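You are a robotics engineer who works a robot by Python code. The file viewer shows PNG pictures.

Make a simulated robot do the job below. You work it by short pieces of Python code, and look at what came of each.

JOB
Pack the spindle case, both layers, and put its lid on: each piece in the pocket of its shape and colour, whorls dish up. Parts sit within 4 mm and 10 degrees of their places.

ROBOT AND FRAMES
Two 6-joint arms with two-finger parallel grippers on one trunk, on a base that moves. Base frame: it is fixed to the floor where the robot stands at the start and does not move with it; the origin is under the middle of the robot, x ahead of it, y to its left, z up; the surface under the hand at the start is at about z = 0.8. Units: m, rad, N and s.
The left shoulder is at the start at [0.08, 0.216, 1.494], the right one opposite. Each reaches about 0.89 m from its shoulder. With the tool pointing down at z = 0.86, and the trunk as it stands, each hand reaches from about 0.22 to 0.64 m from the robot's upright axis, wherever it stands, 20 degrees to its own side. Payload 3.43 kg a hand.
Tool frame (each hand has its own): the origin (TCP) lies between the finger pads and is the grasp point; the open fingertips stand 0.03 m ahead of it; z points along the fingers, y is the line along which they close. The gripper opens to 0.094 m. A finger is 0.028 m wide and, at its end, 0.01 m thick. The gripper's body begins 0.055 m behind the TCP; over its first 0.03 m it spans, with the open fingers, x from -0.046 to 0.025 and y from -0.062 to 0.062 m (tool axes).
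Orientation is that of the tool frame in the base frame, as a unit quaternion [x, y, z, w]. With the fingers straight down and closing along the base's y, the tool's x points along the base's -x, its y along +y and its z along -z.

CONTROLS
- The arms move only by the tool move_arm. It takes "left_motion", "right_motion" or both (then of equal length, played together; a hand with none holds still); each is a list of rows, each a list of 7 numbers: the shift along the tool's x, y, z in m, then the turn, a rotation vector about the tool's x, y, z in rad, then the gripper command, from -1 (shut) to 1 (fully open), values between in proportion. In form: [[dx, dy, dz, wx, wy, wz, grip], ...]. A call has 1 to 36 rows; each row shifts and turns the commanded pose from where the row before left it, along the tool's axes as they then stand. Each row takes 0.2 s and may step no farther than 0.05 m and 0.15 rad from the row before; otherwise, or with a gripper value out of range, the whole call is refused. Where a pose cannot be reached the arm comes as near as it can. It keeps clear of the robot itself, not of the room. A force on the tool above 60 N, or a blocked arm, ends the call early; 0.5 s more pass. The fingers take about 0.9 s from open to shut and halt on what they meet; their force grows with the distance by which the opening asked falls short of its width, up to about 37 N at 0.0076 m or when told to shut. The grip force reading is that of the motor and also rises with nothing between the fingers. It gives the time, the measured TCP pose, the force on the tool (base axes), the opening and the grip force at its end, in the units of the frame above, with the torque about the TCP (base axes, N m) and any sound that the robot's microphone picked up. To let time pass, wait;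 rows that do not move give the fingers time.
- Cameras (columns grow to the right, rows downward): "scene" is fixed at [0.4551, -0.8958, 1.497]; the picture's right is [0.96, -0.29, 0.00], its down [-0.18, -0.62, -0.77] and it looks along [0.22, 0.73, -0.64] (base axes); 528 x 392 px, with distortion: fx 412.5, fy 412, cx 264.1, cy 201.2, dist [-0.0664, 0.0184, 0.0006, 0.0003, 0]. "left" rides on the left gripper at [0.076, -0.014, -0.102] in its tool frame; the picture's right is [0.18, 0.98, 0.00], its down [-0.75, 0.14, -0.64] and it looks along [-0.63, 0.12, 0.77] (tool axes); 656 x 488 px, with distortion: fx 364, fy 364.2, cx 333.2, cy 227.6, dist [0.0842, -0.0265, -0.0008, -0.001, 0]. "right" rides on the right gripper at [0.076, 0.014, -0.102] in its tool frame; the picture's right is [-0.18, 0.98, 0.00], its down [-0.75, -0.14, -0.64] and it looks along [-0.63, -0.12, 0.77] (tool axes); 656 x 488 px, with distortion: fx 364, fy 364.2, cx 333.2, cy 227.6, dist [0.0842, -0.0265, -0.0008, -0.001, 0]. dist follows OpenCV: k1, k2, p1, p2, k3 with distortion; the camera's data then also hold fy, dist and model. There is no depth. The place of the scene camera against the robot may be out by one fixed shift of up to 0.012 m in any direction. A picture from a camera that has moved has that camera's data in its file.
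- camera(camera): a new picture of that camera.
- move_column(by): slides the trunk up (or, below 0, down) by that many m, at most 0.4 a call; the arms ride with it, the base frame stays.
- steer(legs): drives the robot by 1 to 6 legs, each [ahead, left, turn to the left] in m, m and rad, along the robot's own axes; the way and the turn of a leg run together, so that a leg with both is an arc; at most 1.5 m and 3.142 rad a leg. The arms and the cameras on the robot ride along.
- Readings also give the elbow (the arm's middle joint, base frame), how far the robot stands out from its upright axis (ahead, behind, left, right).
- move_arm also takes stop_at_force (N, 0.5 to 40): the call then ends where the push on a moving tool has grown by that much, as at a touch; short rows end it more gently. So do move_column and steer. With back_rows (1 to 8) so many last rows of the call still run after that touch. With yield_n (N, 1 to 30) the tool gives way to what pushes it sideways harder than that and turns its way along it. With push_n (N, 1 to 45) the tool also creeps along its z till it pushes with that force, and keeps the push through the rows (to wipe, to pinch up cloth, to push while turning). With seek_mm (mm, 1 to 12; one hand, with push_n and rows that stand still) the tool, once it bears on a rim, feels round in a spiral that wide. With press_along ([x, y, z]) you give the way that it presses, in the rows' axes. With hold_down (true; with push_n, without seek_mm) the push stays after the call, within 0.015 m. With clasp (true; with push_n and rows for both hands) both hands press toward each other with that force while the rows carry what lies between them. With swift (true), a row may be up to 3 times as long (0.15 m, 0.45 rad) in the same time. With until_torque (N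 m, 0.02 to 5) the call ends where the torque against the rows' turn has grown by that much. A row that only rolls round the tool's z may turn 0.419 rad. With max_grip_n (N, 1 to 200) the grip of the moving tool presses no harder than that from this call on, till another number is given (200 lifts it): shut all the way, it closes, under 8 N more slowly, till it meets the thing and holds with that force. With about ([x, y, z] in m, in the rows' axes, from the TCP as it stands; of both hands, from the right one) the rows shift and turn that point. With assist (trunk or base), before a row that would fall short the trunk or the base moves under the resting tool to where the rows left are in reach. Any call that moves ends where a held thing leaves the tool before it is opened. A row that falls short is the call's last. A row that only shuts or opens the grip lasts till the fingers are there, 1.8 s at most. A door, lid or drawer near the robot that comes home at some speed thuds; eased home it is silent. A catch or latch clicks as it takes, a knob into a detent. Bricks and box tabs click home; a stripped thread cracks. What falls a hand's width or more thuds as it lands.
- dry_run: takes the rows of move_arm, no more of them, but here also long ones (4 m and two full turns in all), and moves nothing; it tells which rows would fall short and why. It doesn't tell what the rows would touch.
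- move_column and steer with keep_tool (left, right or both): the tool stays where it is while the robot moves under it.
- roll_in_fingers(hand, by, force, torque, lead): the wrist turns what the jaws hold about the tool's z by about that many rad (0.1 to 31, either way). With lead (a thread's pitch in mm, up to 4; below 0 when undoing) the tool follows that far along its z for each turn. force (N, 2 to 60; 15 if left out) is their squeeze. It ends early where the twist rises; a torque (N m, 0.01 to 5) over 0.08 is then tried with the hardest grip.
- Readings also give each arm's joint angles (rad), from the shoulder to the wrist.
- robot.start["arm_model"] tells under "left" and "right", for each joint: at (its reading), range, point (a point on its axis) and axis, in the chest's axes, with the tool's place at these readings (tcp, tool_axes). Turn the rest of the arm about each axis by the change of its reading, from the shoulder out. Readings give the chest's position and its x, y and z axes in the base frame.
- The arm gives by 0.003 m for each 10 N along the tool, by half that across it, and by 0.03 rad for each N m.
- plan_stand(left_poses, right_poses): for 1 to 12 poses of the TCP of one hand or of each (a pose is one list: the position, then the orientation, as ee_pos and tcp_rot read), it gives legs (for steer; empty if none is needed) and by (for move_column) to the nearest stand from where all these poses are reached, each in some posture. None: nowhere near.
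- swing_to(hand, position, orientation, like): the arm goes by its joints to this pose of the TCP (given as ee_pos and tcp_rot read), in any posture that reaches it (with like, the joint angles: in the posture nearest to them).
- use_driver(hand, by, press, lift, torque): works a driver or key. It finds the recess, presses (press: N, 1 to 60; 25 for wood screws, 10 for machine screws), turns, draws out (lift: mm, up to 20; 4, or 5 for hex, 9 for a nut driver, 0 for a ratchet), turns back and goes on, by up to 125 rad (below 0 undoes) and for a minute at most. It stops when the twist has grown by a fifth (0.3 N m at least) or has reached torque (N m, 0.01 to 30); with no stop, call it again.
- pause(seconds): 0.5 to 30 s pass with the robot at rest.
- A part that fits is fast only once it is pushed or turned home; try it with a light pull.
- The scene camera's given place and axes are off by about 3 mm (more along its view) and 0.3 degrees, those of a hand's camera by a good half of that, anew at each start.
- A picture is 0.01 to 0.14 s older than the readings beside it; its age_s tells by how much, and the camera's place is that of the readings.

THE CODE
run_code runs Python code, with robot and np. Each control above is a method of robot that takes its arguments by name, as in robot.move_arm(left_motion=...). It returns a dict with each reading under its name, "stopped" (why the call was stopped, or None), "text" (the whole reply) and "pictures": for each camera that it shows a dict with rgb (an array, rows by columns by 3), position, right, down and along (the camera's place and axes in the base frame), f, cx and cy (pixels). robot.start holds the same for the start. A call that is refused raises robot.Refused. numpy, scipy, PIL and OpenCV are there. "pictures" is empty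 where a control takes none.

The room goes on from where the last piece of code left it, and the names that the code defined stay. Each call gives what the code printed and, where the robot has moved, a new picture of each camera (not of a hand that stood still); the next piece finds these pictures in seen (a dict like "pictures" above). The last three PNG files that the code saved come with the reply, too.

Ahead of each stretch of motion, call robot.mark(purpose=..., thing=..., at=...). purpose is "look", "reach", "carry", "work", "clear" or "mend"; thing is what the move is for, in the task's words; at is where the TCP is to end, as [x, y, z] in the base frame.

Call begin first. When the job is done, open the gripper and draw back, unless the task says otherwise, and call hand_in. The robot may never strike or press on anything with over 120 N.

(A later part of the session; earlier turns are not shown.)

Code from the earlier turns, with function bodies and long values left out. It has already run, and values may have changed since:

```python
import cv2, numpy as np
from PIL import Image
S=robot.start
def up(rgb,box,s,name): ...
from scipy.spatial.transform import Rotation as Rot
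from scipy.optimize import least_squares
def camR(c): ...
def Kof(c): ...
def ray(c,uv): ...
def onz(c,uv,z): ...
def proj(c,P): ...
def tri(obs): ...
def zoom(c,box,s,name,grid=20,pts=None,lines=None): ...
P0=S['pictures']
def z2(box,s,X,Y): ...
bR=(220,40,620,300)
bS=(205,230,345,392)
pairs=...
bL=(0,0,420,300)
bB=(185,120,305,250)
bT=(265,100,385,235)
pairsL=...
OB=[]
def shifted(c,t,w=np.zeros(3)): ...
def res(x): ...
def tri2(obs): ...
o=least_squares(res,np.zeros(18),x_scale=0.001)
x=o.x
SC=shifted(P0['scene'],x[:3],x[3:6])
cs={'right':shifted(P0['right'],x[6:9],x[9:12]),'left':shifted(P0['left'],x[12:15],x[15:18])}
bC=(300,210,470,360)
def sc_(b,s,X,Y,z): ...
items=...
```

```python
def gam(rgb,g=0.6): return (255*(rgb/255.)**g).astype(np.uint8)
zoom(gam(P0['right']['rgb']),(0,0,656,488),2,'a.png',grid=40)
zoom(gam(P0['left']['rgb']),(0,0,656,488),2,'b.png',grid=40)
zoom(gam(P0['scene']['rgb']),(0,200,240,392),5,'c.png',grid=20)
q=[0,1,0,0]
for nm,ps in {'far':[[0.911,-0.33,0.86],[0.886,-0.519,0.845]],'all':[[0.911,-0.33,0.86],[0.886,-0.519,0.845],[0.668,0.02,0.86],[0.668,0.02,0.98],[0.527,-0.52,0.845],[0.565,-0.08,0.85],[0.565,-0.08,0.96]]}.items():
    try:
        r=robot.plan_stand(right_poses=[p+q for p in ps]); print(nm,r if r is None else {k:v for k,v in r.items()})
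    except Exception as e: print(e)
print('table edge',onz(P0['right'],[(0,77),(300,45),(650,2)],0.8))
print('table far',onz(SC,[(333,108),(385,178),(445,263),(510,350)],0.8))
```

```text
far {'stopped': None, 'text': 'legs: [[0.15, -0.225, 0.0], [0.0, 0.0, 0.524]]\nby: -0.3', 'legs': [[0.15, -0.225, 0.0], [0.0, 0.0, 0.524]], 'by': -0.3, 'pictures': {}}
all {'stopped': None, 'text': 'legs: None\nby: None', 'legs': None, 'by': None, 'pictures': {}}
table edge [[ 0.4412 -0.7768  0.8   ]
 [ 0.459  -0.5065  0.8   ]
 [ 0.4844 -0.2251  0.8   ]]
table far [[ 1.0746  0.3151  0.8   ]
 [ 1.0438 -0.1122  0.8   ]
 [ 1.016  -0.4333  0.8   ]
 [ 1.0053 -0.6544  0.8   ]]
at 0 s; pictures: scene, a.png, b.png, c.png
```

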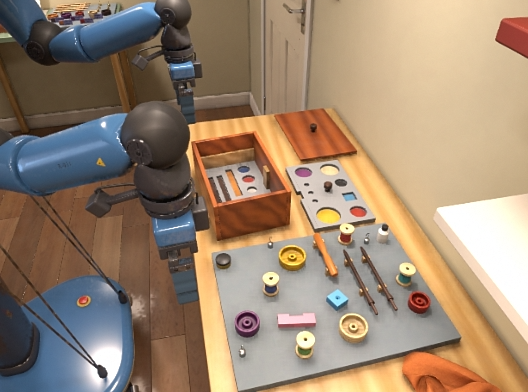

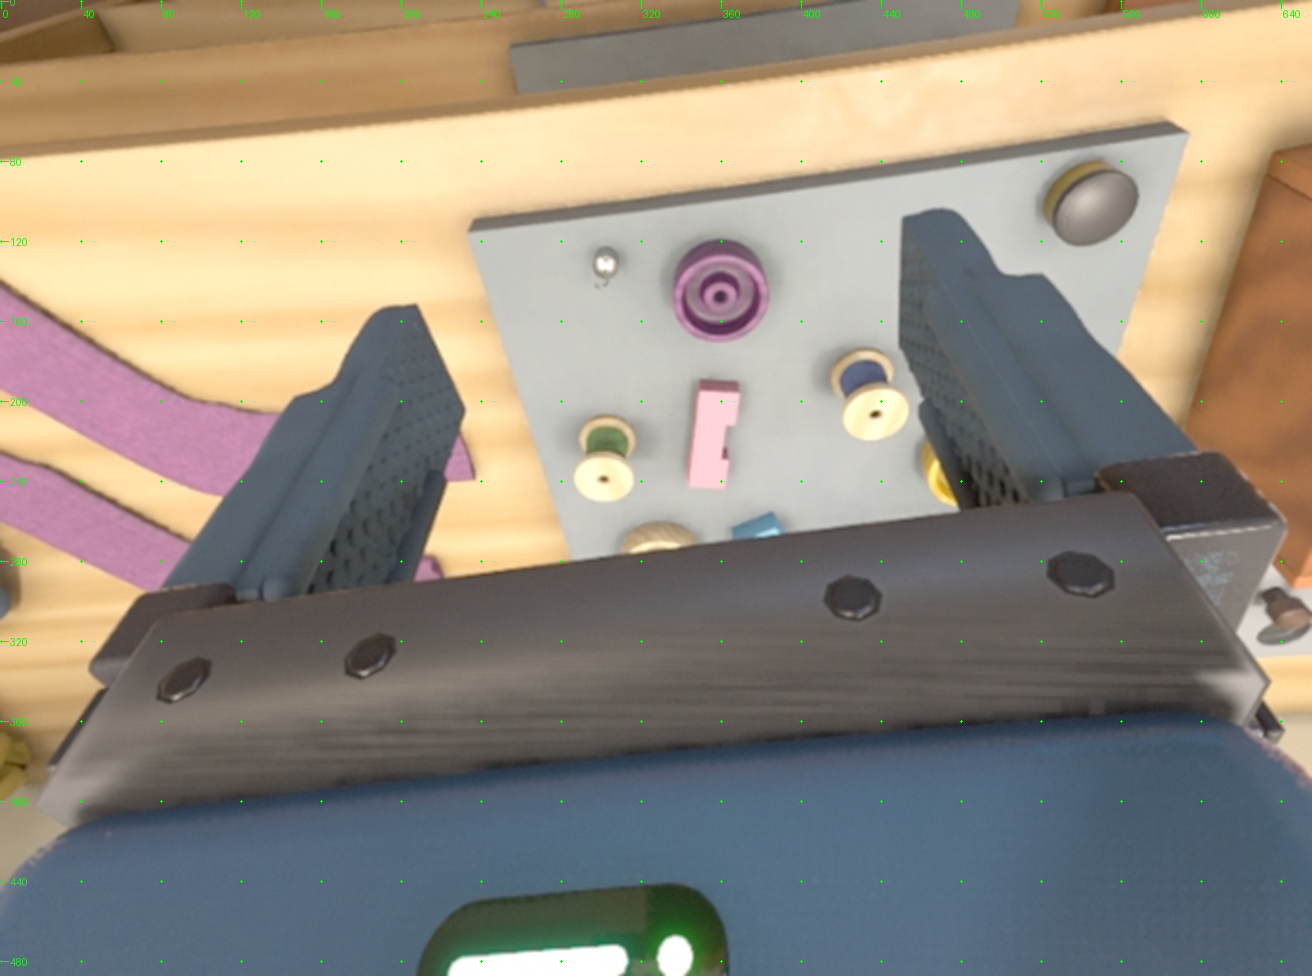

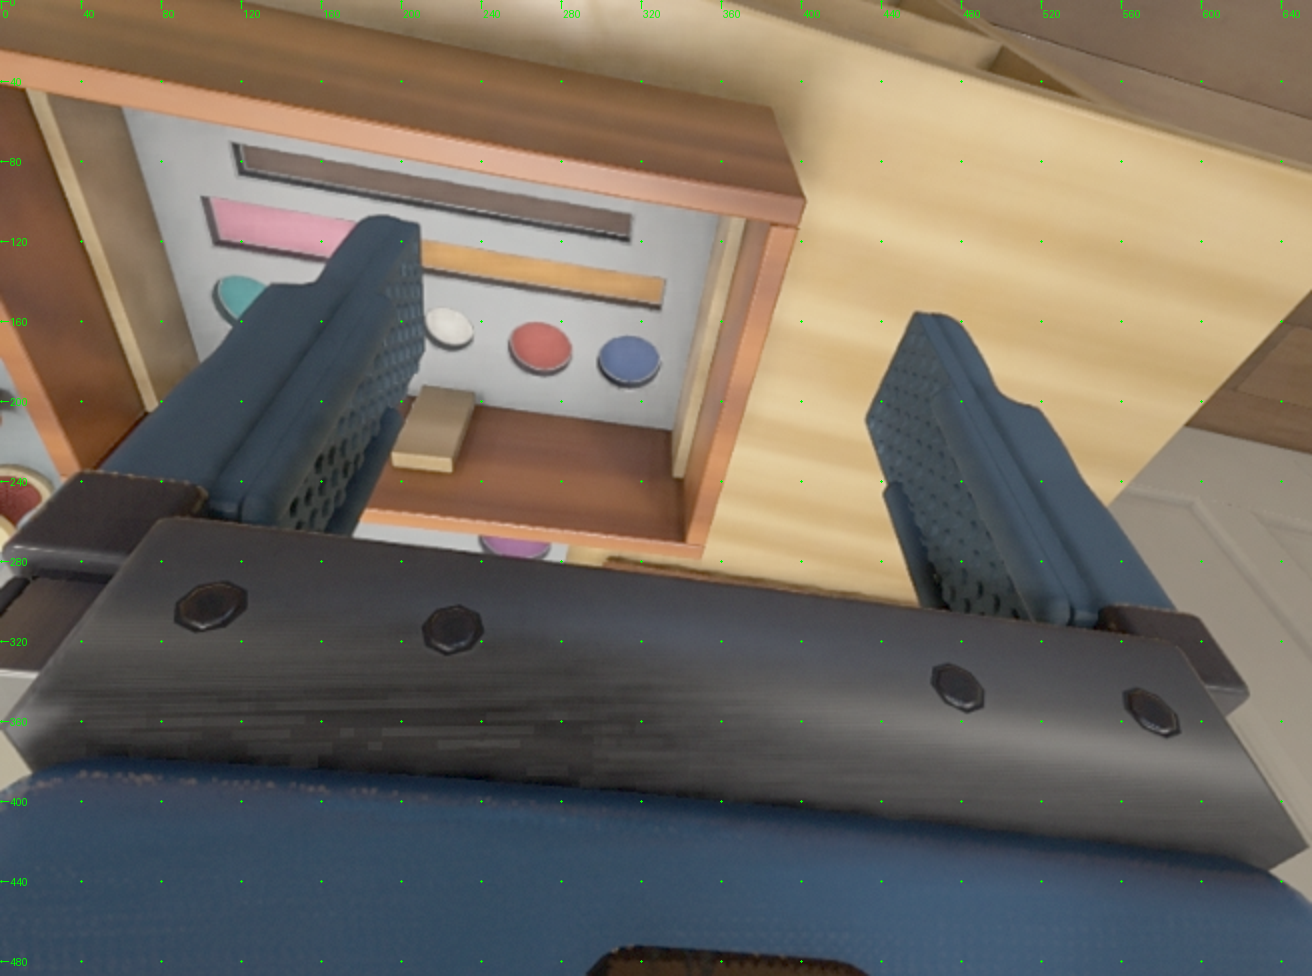

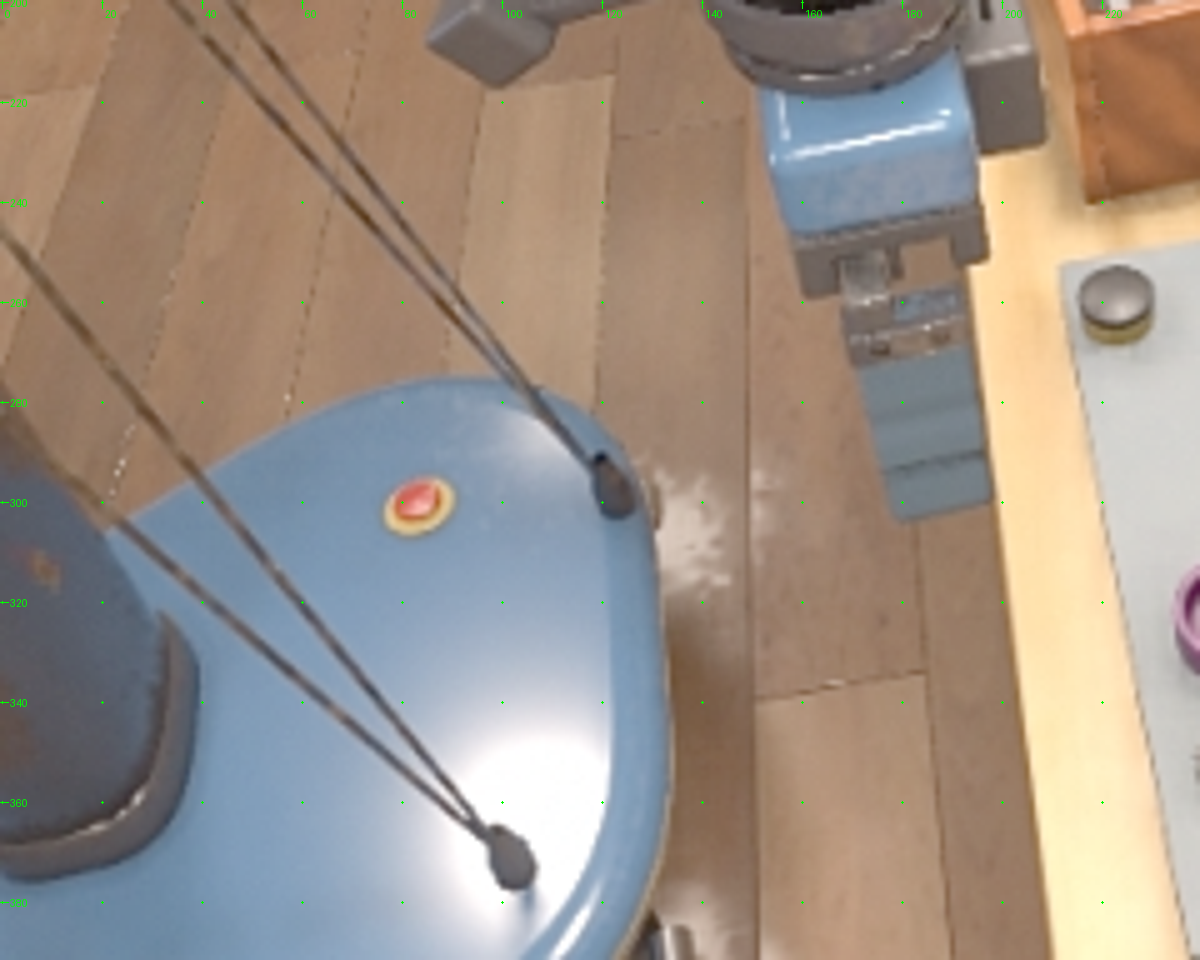

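```python
for z in (0.15,0.2,0.25,0.3):
    print(z,onz(SC,[(122.5,302),(102.5,376),(133,345),(131,310),(127,382),(90,275),(115,282),(30,301),(37,350),(5,373)],z)[:,:2].round(3).tolist())
AM=S['arm_model']
def fk(h,q):
    m=AM[h]; R=np.eye(3); t=np.zeros(3); pts=[]
    for i in range(7):
        p=np.array(m['point'][i]); pts.append(R@p+t)
        a=np.array(m['axis'][i])
        if np.linalg.norm(a)<.5: continue
        Ri=Rot.from_rotvec(a/np.linalg.norm(a)*(q[i]-m['at'][i])).as_matrix()
        t=t+R@(p-Ri@p); R=R@Ri
    return R@np.array(m['tcp'])+t, R@np.array(m['tool_axes']).T, np.array(pts)
def Rdown(yaw,tilt=0.):
    # yaw 0: camera toward the robot, fingers close along base y ; tilt>0: fingers lean away from the camera side
    return Rot.from_euler('z',yaw).as_matrix()@Rot.from_euler('y',-tilt).as_matrix()@np.diag([-1.,1,-1])
def ik(h,p,R,stand,q0=None):
    bx,by,th,zc=stand; Rb=Rot.from_euler('z',th).as_matrix()
    pl=Rb.T@(np.array(p)-np.array([bx,by,zc])); Rl=Rb.T@R
    m=AM[h]; idx=[0,1,3,4,5,6]; rg=np.array(m['range'])[idx]
    q=np.array(m['at'] if q0 is None else q0,float)
    def f(v):
        q[idx]=v; P,RR,_=fk(h,q); return np.r_[P-pl,0.3*Rot.from_matrix(RR@Rl.T).as_rotvec()]
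    o=least_squares(f,np.clip(q[idx],rg[:,0]+.011,rg[:,1]-.011),bounds=(rg[:,0]+.01,rg[:,1]-.01)); q[idx]=o.x
    pts=fk(h,q)[2]@Rb.T+np.array([bx,by,zc])
    return q.copy(),np.linalg.norm(o.fun),pts
# radial reach for a vertical tool vs shoulder height over TCP
for dz in (0.62,0.58,0.55,0.52,0.5,0.48,0.45,0.42,0.4,0.37,0.35):
    ok=[r for r in np.arange(0.2,0.72,0.01) if ik('right',[0.08+r,-0.2155,1.494-dz],Rdown(0),(0,0,0,1.494))[1]<5e-4]
    print(dz,(round(min(ok),2),round(max(ok),2)) if ok else None)
```

```text
0.15 [[0.197, 0.195], [0.118, -0.101], [0.226, -0.009], [0.228, 0.147], [0.198, -0.145], [0.068, 0.375], [0.17, 0.307], [-0.165, 0.302], [-0.112, 0.064], [-0.212, 0.0]]
0.2 [[0.207, 0.155], [0.131, -0.131], [0.235, -0.042], [0.236, 0.108], [0.208, -0.173], [0.083, 0.328], [0.181, 0.262], [-0.141, 0.257], [-0.091, 0.028], [-0.187, -0.033]]
0.25 [[0.216, 0.114], [0.143, -0.161], [0.244, -0.075], [0.245, 0.069], [0.218, -0.202], [0.097, 0.28], [0.192, 0.217], [-0.118, 0.213], [-0.07, -0.008], [-0.162, -0.067]]
0.3 [[0.226, 0.073], [0.156, -0.19], [0.252, -0.109], [0.253, 0.03], [0.227, -0.23], [0.112, 0.233], [0.203, 0.172], [-0.095, 0.168], [-0.049, -0.044], [-0.137, -0.101]]
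0.62 (np.float64(0.2), np.float64(0.54))
0.58 (np.float64(0.2), np.float64(0.57))
0.55 (np.float64(0.2), np.float64(0.59))
0.52 (np.float64(0.2), np.float64(0.6))
0.5 (np.float64(0.2), np.float64(0.61))
0.48 (np.float64(0.2), np.float64(0.62))
0.45 (np.float64(0.43), np.float64(0.63))
0.42 (np.float64(0.49), np.float64(0.64))
0.4 (np.float64(0.52), np.float64(0.65))
0.37 (np.float64(0.56), np.float64(0.66))
0.35 (np.float64(0.58), np.float64(0.66))
at 0 s; pictures: none, as the robot has not moved
```

```python
zoom(gam(P0['right']['rgb'],0.5),(0,0,330,90),4,'a.png',grid=20)
zoom(gam(P0['right']['rgb'],0.5),(326,0,656,90),4,'b.png',grid=20)
for z in (0.1,0.2,0.3,0.4): print(z,onz(P0['right'],[(60,27),(150,19),(250,11),(256,22),(500,0)],z)[:,:2].round(3).tolist())
ST=dict(S)
def pose(h,st=None):
    st=st or ST
    return np.array(st[h+'_ee_pos']),Rot.from_quat(st[h+'_tcp_rot']).as_matrix()
def rel(p,R,p2,R2,g): return list(R.T@(np.array(p2)-p))+list(Rot.from_matrix(R.T@R2).as_rotvec())+[g]
def emu(stand,seq,h='right'):
    bx,by,th,zc=stand; Rb=Rot.from_euler('z',th).as_matrix()
    p,R=pose(h); rows=[]
    for P,yaw in seq:
        p2=Rb.T@(np.array(P)-[bx,by,zc])+[0,0,1.494]; R2=Rb.T@Rdown(np.radians(yaw))
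        rows.append(rel(p,R,p2,R2,0.)); p,R=p2,R2
    return robot.dry_run(**{h+'_motion':rows})['text']
stand=(0.165,-0.25,np.radians(35),1.44)
print(emu(stand,[((0.75,-0.4,0.96),0),((0.911,-0.33,0.9),0),((0.911,-0.33,0.855),0),((0.886,-0.519,0.845),0),((0.668,0.02,0.97),0),((0.668,0.02,0.86),0)]))
print(emu(stand,[((0.6,-0.4,0.96),0),((0.542,-0.3,0.845),0),((0.55,-0.467,0.845),0),((0.527,-0.52,0.845),0),((0.527,-0.52,0.95),0),((0.565,-0.08,0.96),90),((0.565,-0.08,0.85),90)]))
```

```text
0.1 [[0.481, -1.172], [0.499, -0.946], [0.523, -0.698], [0.548, -0.691], [0.615, -0.097]]
0.2 [[0.471, -1.105], [0.488, -0.9], [0.51, -0.675], [0.532, -0.669], [0.593, -0.132]]
0.3 [[0.462, -1.037], [0.477, -0.854], [0.496, -0.653], [0.516, -0.647], [0.571, -0.167]]
0.4 [[0.452, -0.97], [0.465, -0.808], [0.482, -0.63], [0.5, -0.626], [0.548, -0.202]]
right hand would fall short: row 6 (row 6: the arm would meet the other arm; short by 0.098 m and 0.0 rad; no clear posture reaches the last pose from here; it does with the base 0.1 m ahead and 0.0 to the left; it does with the tool turned by [0.262, 0.052, 0.0] rad about the base axes; with assist the robot looks for a place from which the rows are in reach)
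right hand would fall short: row 2, 3, 4, 5, 6 (row 2: the arm would meet the robot's body; short by 0.164 m and 0.0 rad; another posture of the arm reaches the last pose; with assist the robot looks for a place from which the rows are in reach)
at 0 s; pictures: scene, a.png, b.png
```

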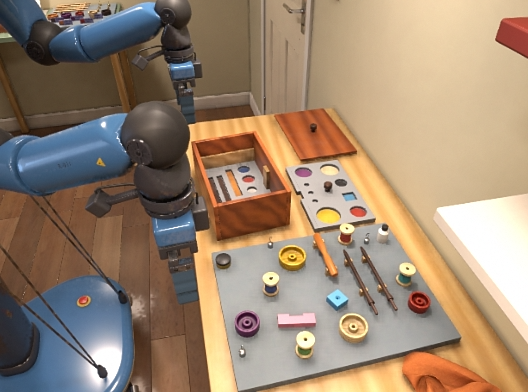

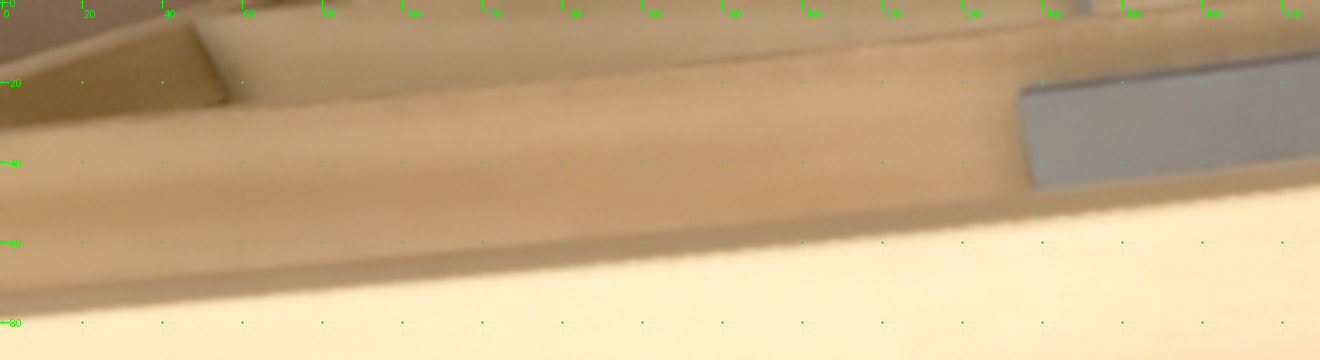

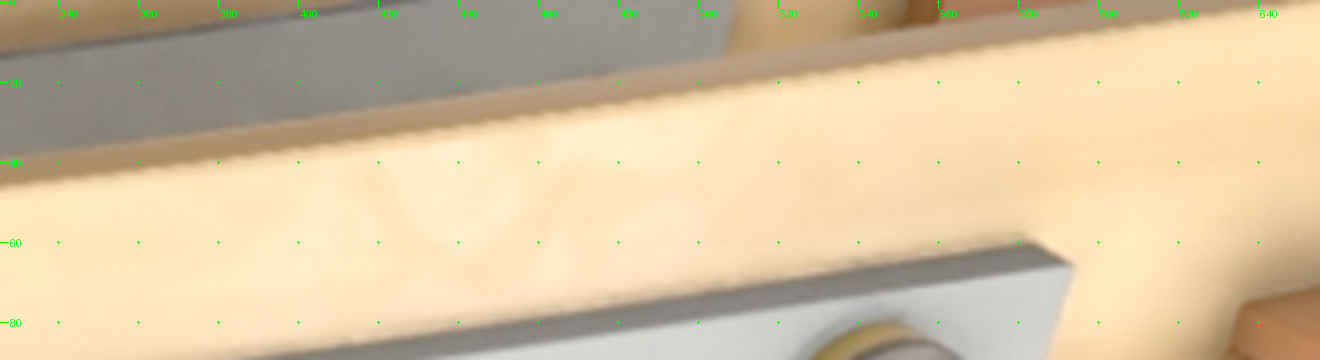

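```python
def okpose(Prel,yaw,h='right',via=None):
    p,R=pose(h); rows=[]
    for P in ([via] if via is not None else [])+[Prel]:
        R2=Rdown(np.radians(yaw)); rows.append(rel(p,R,P,R2,0.)); p,R=np.array(P),R2
    t=robot.dry_run(**{h+'_motion':rows})['text']
    return 'fall short' not in t,t
for dz in (0.62,0.56,0.5):
  for az in (-75,-60,-40,-20,0,15):
    s=''
    for r in (0.18,0.21,0.24,0.27,0.30,0.34):
        P=[0.08+r*np.cos(np.radians(az)),-0.2155+r*np.sin(np.radians(az)),1.494-dz]
        via=[0.08+.42*np.cos(np.radians(az)),-0.2155+.42*np.sin(np.radians(az)),1.494-dz]
        ok,t=okpose(P,-25,via=via); s+=' %.2f:%s'%(r,'ok' if ok else ('body' if 'body' in t else 'oth' if 'other arm' in t else 'x'))
    print(dz,az,s)
print(t)
```

```text
0.62 -75  0.18:body 0.21:body 0.24:body 0.27:ok 0.30:ok 0.34:ok
0.62 -60  0.18:body 0.21:body 0.24:body 0.27:ok 0.30:ok 0.34:ok
0.62 -40  0.18:body 0.21:body 0.24:body 0.27:ok 0.30:ok 0.34:ok
0.62 -20  0.18:body 0.21:ok 0.24:ok 0.27:ok 0.30:ok 0.34:ok
0.62 0  0.18:ok 0.21:ok 0.24:ok 0.27:ok 0.30:ok 0.34:ok
0.62 15  0.18:ok 0.21:ok 0.24:ok 0.27:ok 0.30:ok 0.34:ok
0.56 -75  0.18:body 0.21:body 0.24:body 0.27:ok 0.30:ok 0.34:ok
0.56 -60  0.18:body 0.21:body 0.24:body 0.27:body 0.30:ok 0.34:ok
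0.56 -40  0.18:body 0.21:body 0.24:body 0.27:ok 0.30:ok 0.34:ok
0.56 -20  0.18:body 0.21:ok 0.24:ok 0.27:ok 0.30:ok 0.34:ok
0.56 0  0.18:ok 0.21:ok 0.24:ok 0.27:ok 0.30:ok 0.34:ok
0.56 15  0.18:ok 0.21:ok 0.24:ok 0.27:ok 0.30:ok 0.34:ok
0.5 -75  0.18:body 0.21:body 0.24:body 0.27:ok 0.30:ok 0.34:ok
0.5 -60  0.18:body 0.21:body 0.24:body 0.27:ok 0.30:ok 0.34:ok
0.5 -40  0.18:body 0.21:body 0.24:body 0.27:ok 0.30:ok 0.34:ok
0.5 -20  0.18:body 0.21:ok 0.24:ok 0.27:ok 0.30:ok 0.34:ok
0.5 0  0.18:ok 0.21:ok 0.24:ok 0.27:ok 0.30:ok 0.34:ok
0.5 15  0.18:ok 0.21:ok 0.24:ok 0.27:ok 0.30:ok 0.34:ok
every row is in reach
at 0 s; pictures: scene
```

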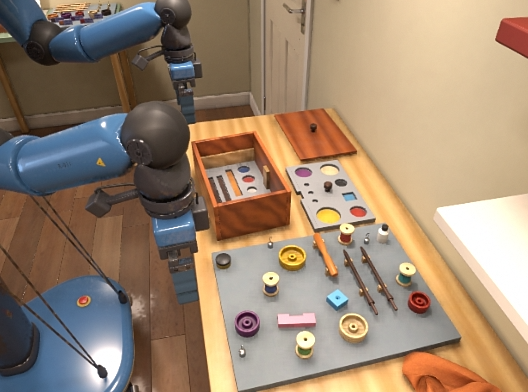

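```python
from scipy.spatial.transform import Slerp
import pickle
GR={'left':1.0,'right':1.0}; SHOTS=[]
def g_of(w): return float(np.clip(2*w/0.094-1,-1,1))
def upd(r):
    for k,v in r.items():
        if k not in('pictures','text'): ST[k]=v
    return r
def plan(h,wps,grip=None,step=0.04,rstep=0.13,blend=0.04,n=None,gspan=(0,1),ease=True):
    # wps: list of (position, R or None); corners are rounded, speed eases in and out
    p0,R0=pose(h); Ps=[p0]; Rs=[R0]
    for p,R in wps: Ps.append(np.array(p,float)); Rs.append(Rs[-1] if R is None else R)
    dP=[];dR=[];N=200
    for i in range(len(Ps)-1):
        rv=Rot.from_matrix(Rs[i].T@Rs[i+1]).as_rotvec()
        L=max(np.linalg.norm(Ps[i+1]-Ps[i]),np.linalg.norm(rv)*step/rstep,1e-4); m=max(2,int(L/0.001))
        for t in np.arange(m)/m: dP.append(Ps[i]+(Ps[i+1]-Ps[i])*t); dR.append(Rs[i]@Rot.from_rotvec(rv*t).as_matrix())
    dP.append(Ps[-1]); dR.append(Rs[-1]); dP=np.array(dP); M=len(dP)
    k=int(blend/0.001/2)
    sP=np.array([dP[i-min(k,i,M-1-i):i+min(k,i,M-1-i)+1].mean(0) for i in range(M)])
    L=M*0.001
    if n is None: n=max(1,int(np.ceil(L/step))+(2 if ease and L>0.6*step else 0))
    w=np.ones(n)
    if ease and n>=3:
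        w[0]=0.45; w[-1]=0.3
        if n>=5: w[1]=0.85; w[-2]=0.65
    s=np.cumsum(w)/w.sum(); rows=[]; p,R=p0,R0; g0=GR[h]; g1=g0 if grip is None else grip
    for j,t in enumerate(s):
        i=int(round(t*(M-1))); a=np.clip(((j+1)/n-gspan[0])/(gspan[1]-gspan[0]),0,1)
        rows.append(rel(p,R,sP[i],dR[i],float(g0+(g1-g0)*a))); p,R=sP[i],dR[i]
    return [[float(v) for v in r] for r in rows]
def show(h,r=None):
    p,R=pose(h); e=Rot.from_matrix(R@np.diag([-1.,1,-1])).as_euler('ZYX',degrees=True)
    print(h,'t=%.1f'%ST['time_s'],'p',p,'ypr',e.round(2),'w',ST[h+'_width'],'gf',ST[h+'_grip_force'],'F',ST[h+'_contact_force'],'chest z',ST['chest position'][2],'stopped:',None if r is None else r['stopped'])
def run(**kw):
    r=upd(robot.move_arm(**kw))
    for h in('left','right'):
        if h+'_motion' in kw: GR[h]=kw[h+'_motion'][-1][6]; show(h,r)
    ex=[l for l in r['text'].split('\n') if not l.startswith(('left_','right_','time_s','trunk travel','robot x','stands out','chest '))]
    if ex: print('  >>',ex)
    return r
def go(h,wps,grip=None,opts=None,**kw):
    rows=plan(h,wps,grip,**kw); return run(**{h+'_motion':rows},**(opts or {}))
def snap(h,tag=''):
    r=robot.camera(camera=h); c=dict(r['pictures'][h]); c['hand']=h; c['tag']=tag; c['id']=len(SHOTS)
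    if h!='scene':
        st=r if h+'_ee_pos' in r else ST
        c['tcp']=pose(h,st); c['width']=st[h+'_width']
    SHOTS.append(c); return c
for h in('scene','right','left'):
    c=dict(P0[h]); c['hand']=h; c['tag']='start'; c['id']=len(SHOTS)
    if h!='scene': c['tcp']=pose(h,S); c['width']=0.094
    SHOTS.append(c)
r=robot.camera(camera='right'); print(r.keys()); print(r['pictures']['right']['position'],P0['right']['position'])
Lp=[((0.42,0.33,1.19),Rdown(np.radians(-65),np.radians(52)))]
rl=plan('left',Lp); n=len(rl); rr=plan('right',[((0.46,-0.33,1.04),Rdown(0))],n=n)
print(n,robot.dry_run(left_motion=rl,right_motion=rr)['text'])
print(ik('left',*Lp[0],(0,0,0,1.494)))
```

```text
dict_keys(['stopped', 'text', 'taken', 'pictures'])
[ 0.38   -0.4622  1.1501] [ 0.38   -0.4622  1.1501]
13 left hand would fall short: row 10, 11, 12, 13 (row 10: joint 5 at its end (1 is at the shoulder); short by 0.023 m and 0.087 rad; no clear posture reaches the last pose from here; it does with the base -0.071 m ahead and 0.071 to the left; it does with the tool turned by [0.07, -0.14, 0.209] rad about the base axes; with assist the robot looks for a place from which the rows are in reach)
(array([ 0.723 ,  0.1061,  0.    ,  2.0657,  1.1131, -1.9971, -1.2012]), np.float64(0.05295410537202881), array([[0.0796, 0.2158, 1.5961],
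       [0.0796, 0.2159, 1.4942],
       [0.0883, 0.2234, 1.3861],
       [0.1361, 0.2655, 1.1377],
       [0.2146, 0.3348, 1.1647],
       [0.3481, 0.4527, 1.2868],
       [0.38  , 0.4045, 1.2473]]))
at 0 s; pictures: scene
```

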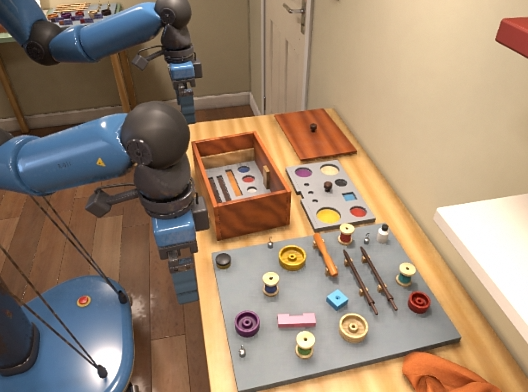

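```python
HE={}
for h in('left','right'):
    p,R=pose(h,S); c=P0[h]; HE[h]=(R.T@(np.array(c['position'])-p),camR(c)@R)
print(HE)
def camat(h,p,R,he=None):
    t,Rc=(he or HE[h]); c={k:P0[h][k] for k in('f','fy','cx','cy','dist')}; M=Rc@R.T
    c.update(position=np.array(p)+R@t,right=M[0],down=M[1],along=M[2]); return c
d0=ray(SC,(436,209)); cand=[SC['position']+d0*(d/d0[0]) for d in(0.2,0.28,0.37)]; print(cand)
for P,yw,tl in [((0.42,0.33,1.08),-55,58),((0.40,0.32,1.05),-55,60),((0.42,0.32,1.1),-52,58)]:
    R=Rdown(np.radians(yw),np.radians(tl)); rl=plan('left',[(P,R)])
    print(robot.dry_run(left_motion=rl)['text'][:100],ik('left',P,R,(0,0,0,1.494))[0],proj(camat('left',P,R),np.array(cand)).round().tolist())
```

```text
{'left': (array([ 0.0774, -0.0142, -0.1014]), array([[ 0.186 ,  0.9826,  0.0004],
       [-0.7524,  0.1427, -0.6431],
       [-0.6319,  0.1193,  0.7658]])), 'right': (array([ 0.0741,  0.0122, -0.1022]), array([[-0.1832,  0.9831,  0.0026],
       [-0.7539, -0.1388, -0.6421],
       [-0.6309, -0.1196,  0.7666]]))}
[array([ 0.6575, -0.7048,  1.2775]), array([ 0.7375, -0.6268,  1.1921]), array([ 0.8275, -0.5389,  1.096 ])]
every row is in reach [ 0.8178  0.0003  0.      1.8649  1.0677 -1.8973 -1.4203] [[154.0, 223.0], [195.0, 200.0], [242.0, 174.0]]
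every row is in reach [ 0.852  -0.0666  0.      1.8232  1.0764 -1.8711 -1.5261] [[163.0, 222.0], [204.0, 200.0], [251.0, 174.0]]
every row is in reach [ 0.8023 -0.0319  0.      1.9643  1.075  -1.873  -1.3259] [[133.0, 215.0], [177.0, 191.0], [226.0, 164.0]]
at 0 s; pictures: scene
```

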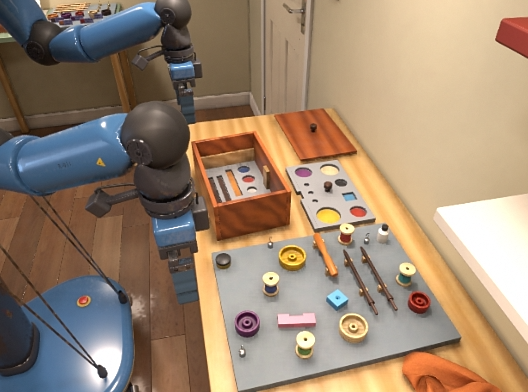

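```python
P=(0.41,0.31,1.04); R=Rdown(np.radians(-64),np.radians(60))
rl=plan('left',[(P,R)]); rr=plan('right',[((0.46,-0.33,1.04),Rdown(0))],n=len(rl))
t=robot.dry_run(left_motion=rl,right_motion=rr)['text']; print(t,proj(camat('left',P,R),np.array(cand)).round().tolist())
if 'fall short' not in t:
    robot.mark(purpose='look',thing='wall shelf over the far parts; left hand out of the way of the case',at=list(P))
    r=run(left_motion=rl,right_motion=rr); print(r['text'])
    cL=snap('left','shelf'); cR=snap('right','pre-drive')
```

```text
every row is in reach [[220.0, 231.0], [257.0, 210.0], [301.0, 186.0]]
left t=3.3 p [0.411  0.3103 1.0408] ypr [-64.2  -60.11   0.48] w 0.094 gf 0.1 F [0.1, 0.7, -0.3] chest z 1.4936 stopped: None
right t=3.3 p [ 0.4613 -0.331   1.0402] ypr [0.   0.   0.11] w 0.0939 gf 0.0 F [0.1, -0.6, -0.3] chest z 1.4936 stopped: None
  >> ["left joints allow a turn about the tool's z of: [1.396, -4.538]", "right joints allow a turn about the tool's z of: [3.142, -2.618]"]
time_s: 3.3
left_ee_pos: [0.411, 0.3103, 1.0408]
left_tcp_rot: [0.458, 0.734, -0.263, 0.426]
left_contact_force: [0.1, 0.7, -0.3]
left_torque: [0.03, -0.04, 0.04]
left_width: 0.094
left_grip_force: 0.1
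left_joint angles: [0.791, 0.002, 0.0, 1.721, 1.068, -1.934, -1.609]
left_elbow: [0.1051, 0.2421, 1.1326]
right_ee_pos: [0.4613, -0.331, 1.0402]
right_tcp_rot: [0.0, 1.0, 0.001, 0.0]
right_contact_force: [0.1, -0.6, -0.3]
right_torque: [0.01, 0.01, 0.0]
right_width: 0.0939
right_grip_force: 0.0
right_joint angles: [0.295, 0.161, 0.0, 1.852, 0.0, -2.012, -0.295]
right_elbow: [0.1724, -0.2433, 1.1432]
left joints allow a turn about the tool's z of: [1.396, -4.538]
right joints allow a turn about the tool's z of: [3.142, -2.618]
trunk travel left (down, up): [-0.826, 0.014]
robot x, y, heading: [0.0037, 0.001, 0.002]
stands out: [0.51, 0.332, 0.533, 0.393]
chest position: [0.0007, -0.001, 1.4936]
chest axes: [[1.0, 0.0, -0.0002], [0.0, 1.0, 0.0], [0.0002, 0.0, 1.0]]
at 3 s; pictures: scene, right, left
```

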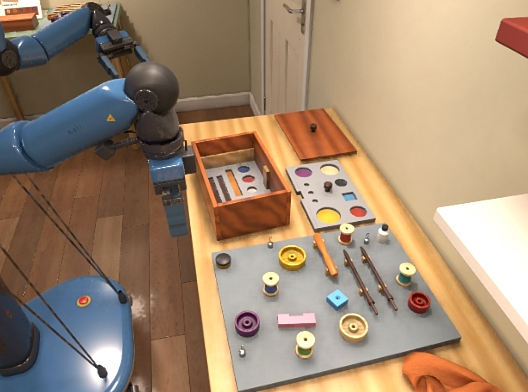

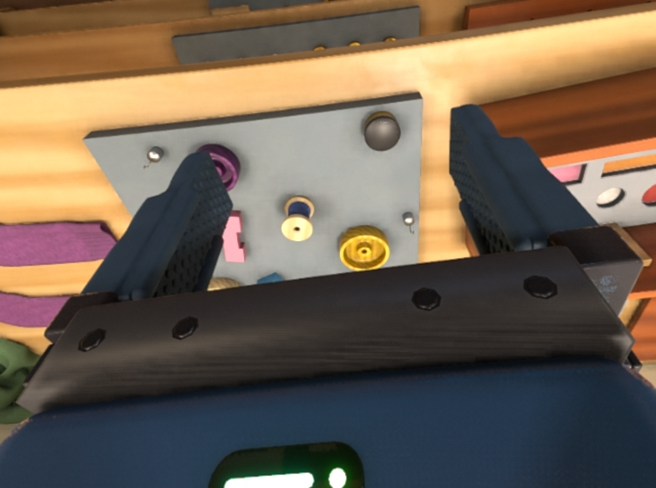

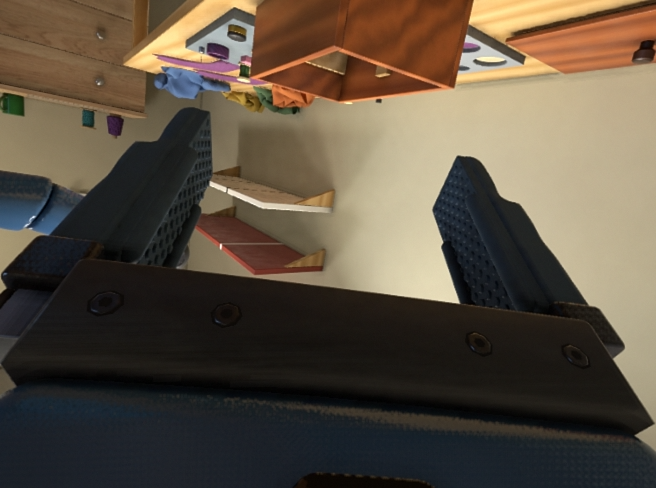

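```python
zoom(cL,(180,140,360,290),6,'a.png',grid=10)
zoom(gam(cR['rgb'],.6),(150,0,550,120),3,'b.png',grid=20)
zoom(P0['scene'],(420,10,528,240),5,'c.png',grid=10)
```

```text
at 3 s; pictures: a.png, b.png, c.png
```

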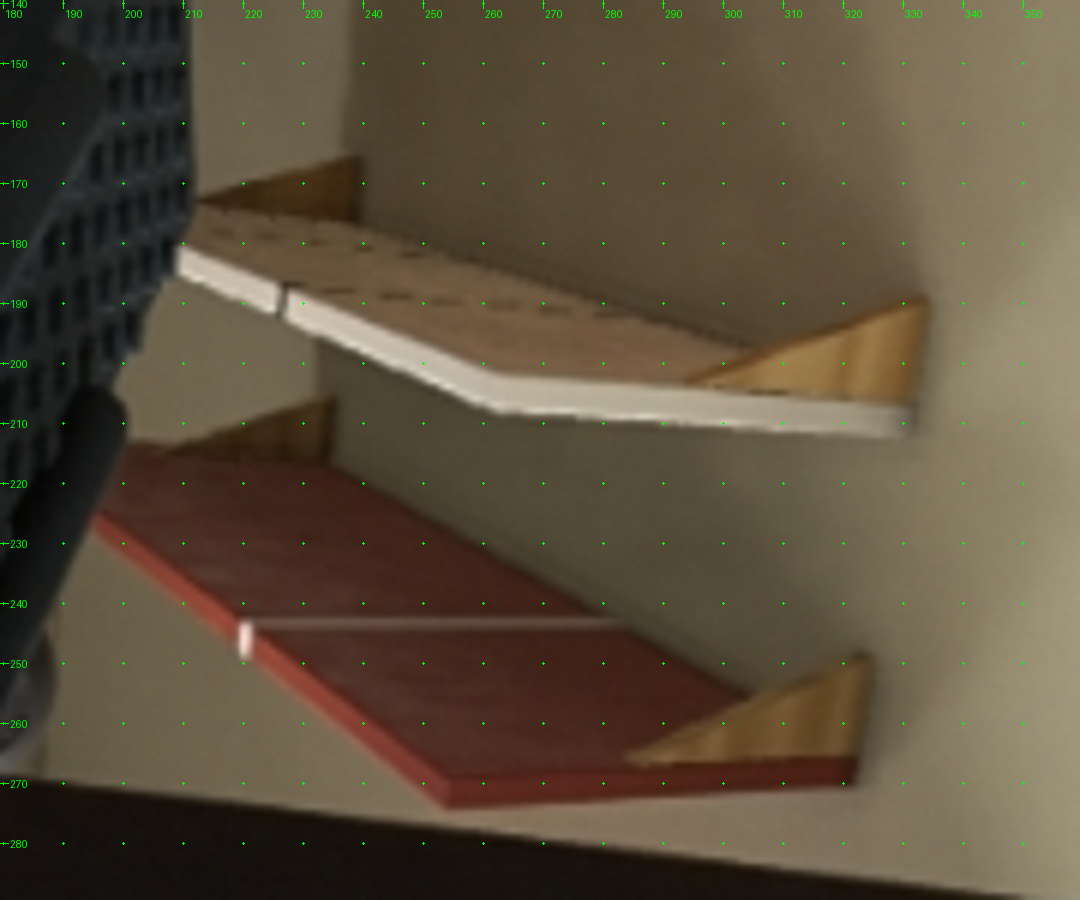

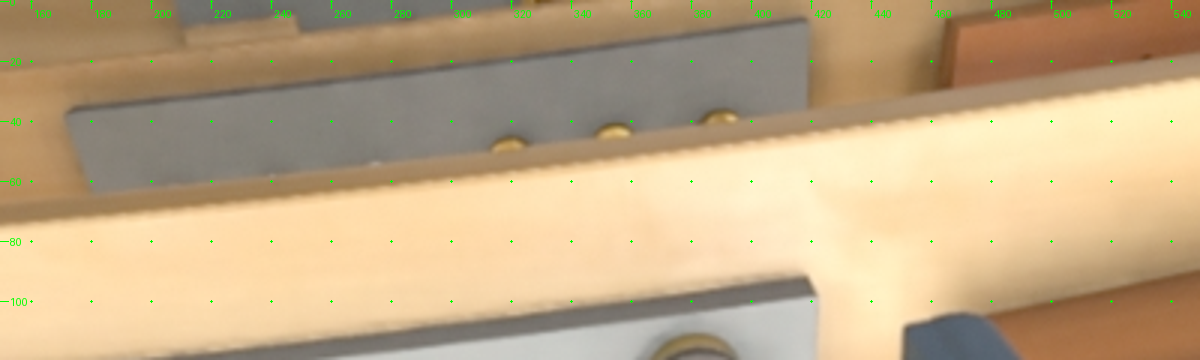

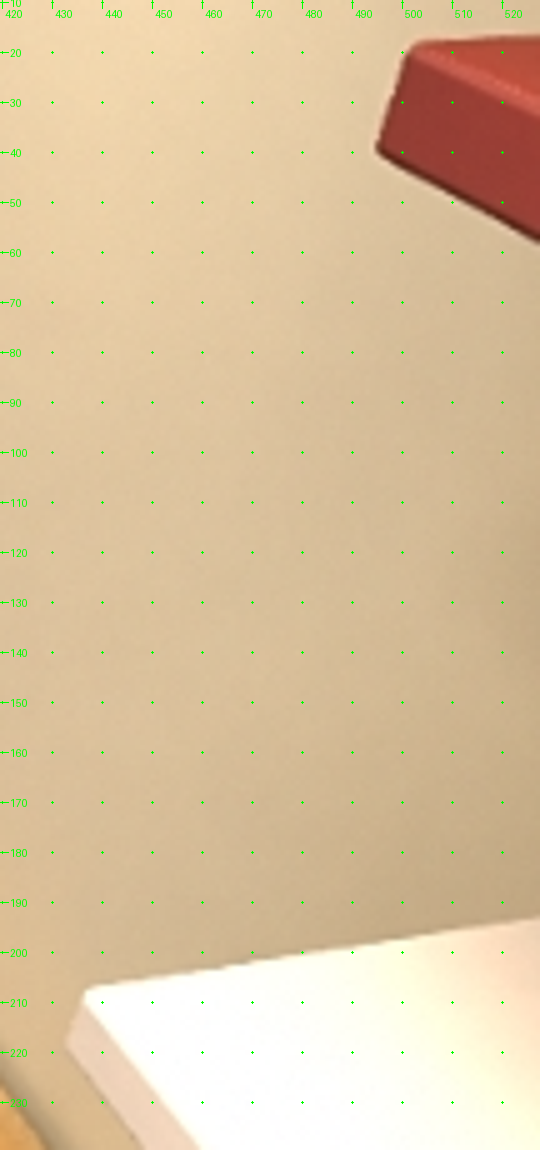

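```python
for a,b in [((262,208),(436.6,207.5)),((262.5,201.7),(432.6,218)),((254,274),(501.5,18.5)),((254.3,268.5),(494.7,39.5))]:
    print(tri([(cL,a),(SC,b)]))
Pw,_=tri([(cL,(262,208)),(SC,(436.6,207.5))])
print(onz(SC,[(528,193),(458,240),(528,333)],Pw[2]))
print('under',tri([(cR,(171.5,38)),(P0['right'],(254.5,22.5))]),tri([(cR,(418.5,5.5)),(P0['right'],(510,-6))]))
for z in (0.3,0.4,0.5): print(onz(cR,[(152,23),(255,11),(350,1)],z))
```

```text
(array([ 0.7478, -0.6166,  1.1821]), [array([0.2, 0.3]), array([-0.4,  0.7])])
(array([ 0.7476, -0.6161,  1.1639]), [array([0.4, 0.6]), array([-0.9,  1.6])])
(array([ 0.7489, -0.617 ,  1.3912]), [array([-0. ,  0.5]), array([-0.2,  2. ])])
(array([ 0.748 , -0.6179,  1.3739]), [array([0. , 0.5]), array([-0.2,  2. ])])
[[ 0.8747 -0.6249  1.1821]
 [ 0.7401 -0.6678  1.1821]
 [ 0.729  -0.7818  1.1821]]
under (array([ 0.4939, -0.619 ,  0.4427]), [array([-0.1, -0.3]), array([0.1, 0.3])]) (array([ 0.5269, -0.2037,  0.4479]), [array([-0.1,  4. ]), array([ 0.6, -4.2])])
[[ 0.4859 -0.7056  0.3   ]
 [ 0.5001 -0.4968  0.3   ]
 [ 0.5175 -0.3095  0.3   ]]
[[ 0.4738 -0.6595  0.4   ]
 [ 0.4864 -0.4755  0.4   ]
 [ 0.5018 -0.3105  0.4   ]]
[[ 0.4618 -0.6134  0.5   ]
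 [ 0.4727 -0.4542  0.5   ]
 [ 0.486  -0.3114  0.5   ]]
at 3 s; pictures: none, as the robot has not moved
```

```python
robot.mark(purpose='reach',thing='spindles on the mat',at=[0.683,-0.45,1.0])
r=upd(robot.steer(legs=[[0.222,-0.12,0.0]])); print(r['text'])
c1=snap('right','after drive')
r=upd(robot.move_column(by=-0.04)); show('right',r); print(ST['robot x, y, heading'],ST['chest position'])
c2=snap('right','after column'); cl=snap('left','after column'); s2=snap('scene')
Image.fromarray(c1['rgb']).save('a.png')
```

```text
time_s: 9.4
left_ee_pos: [0.6308, 0.1886, 1.0414]
left_tcp_rot: [0.458, 0.735, -0.263, 0.425]
left_contact_force: [0.0, 0.6, -0.3]
left_torque: [0.02, 0.0, 0.03]
left_width: 0.094
left_grip_force: 0.1
left_joint angles: [0.791, 0.002, 0.0, 1.723, 1.068, -1.934, -1.606]
left_elbow: [0.3268, 0.1213, 1.1316]
right_ee_pos: [0.6815, -0.4517, 1.0384]
right_tcp_rot: [0.0, 1.0, 0.001, -0.001]
right_contact_force: [0.3, -0.7, 0.0]
right_torque: [0.01, 0.01, 0.03]
right_width: 0.0939
right_grip_force: 0.0
right_joint angles: [0.295, 0.161, 0.0, 1.85, 0.0, -2.012, -0.295]
right_elbow: [0.3909, -0.3607, 1.1431]
trunk travel left (down, up): [-0.826, 0.014]
robot x, y, heading: [0.221, -0.121, 0.001]
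stands out: [0.511, 0.401, 0.532, 0.394]
chest position: [0.22, -0.1217, 1.4929]
chest axes: [[1.0, 0.0, -0.001], [0.0, 1.0, 0.0006], [0.001, -0.0006, 1.0]]
right t=10.6 p [ 0.6798 -0.4517  1.0005] ypr [0.   0.   0.11] w 0.0939 gf 0.1 F [0.2, 0.2, 0.6] chest z 1.4547 stopped: None
[0.2209, -0.1209, 0.001] [0.2194, -0.1199, 1.4547]
at 11 s; pictures: scene, right, left, a.png
```

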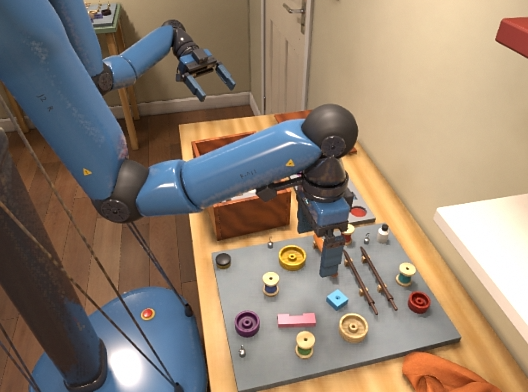

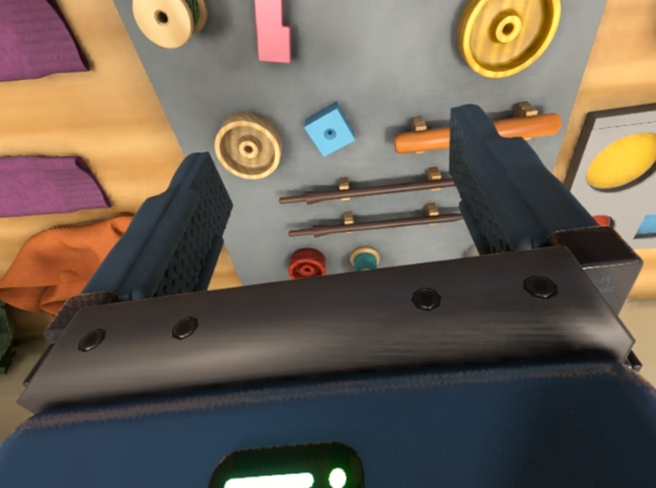

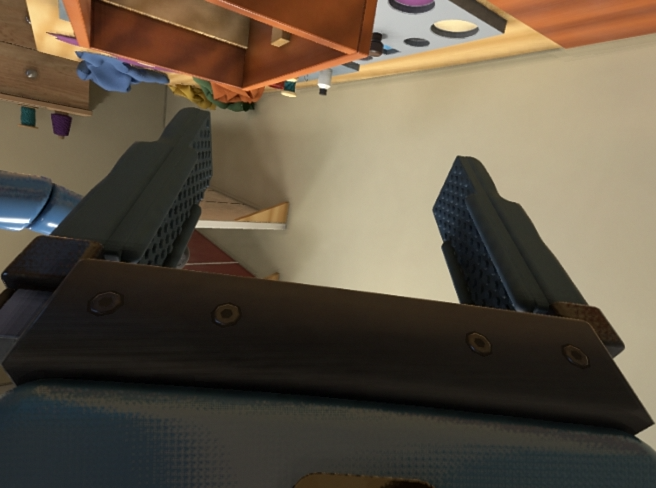

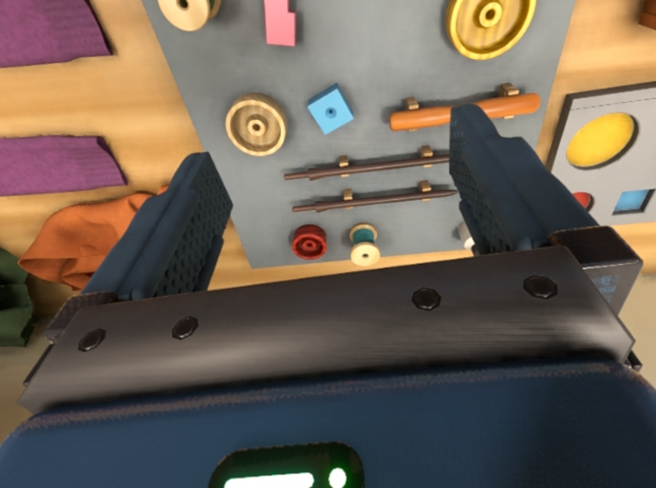

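```python
for c in SHOTS:
    if c['hand']!='scene':
        p,R=c['tcp']; print(c['id'],c['hand'],c['tag'],R.T@(c['position']-p),Rot.from_matrix((camR(c)@R).T@HE[c['hand']][1]).as_rotvec(degrees=True))
zoom(c1,(150,0,410,280),4,'a.png'); zoom(c2,(120,0,400,285),4,'b.png'); zoom(cR,(70,80,440,290),3,'c.png')
```

```text
1 right start [ 0.0741  0.0122 -0.1022] [0. 0. 0.]
2 left start [ 0.0774 -0.0142 -0.1014] [0. 0. 0.]
3 left shelf [ 0.0774 -0.0151 -0.1028] [0.1271 0.1662 0.1897]
4 right pre-drive [ 0.0767  0.0138 -0.1018] [0.0044 0.0419 0.1017]
5 right after drive [ 0.0751  0.0136 -0.1023] [-0.081  -0.1036  0.0764]
6 right after column [ 0.0751  0.0157 -0.1022] [-0.0295 -0.108  -0.0303]
7 left after column [ 0.0763 -0.0146 -0.1018] [-0.0048  0.1953  0.0492]
at 11 s; pictures: a.png, b.png, c.png
```

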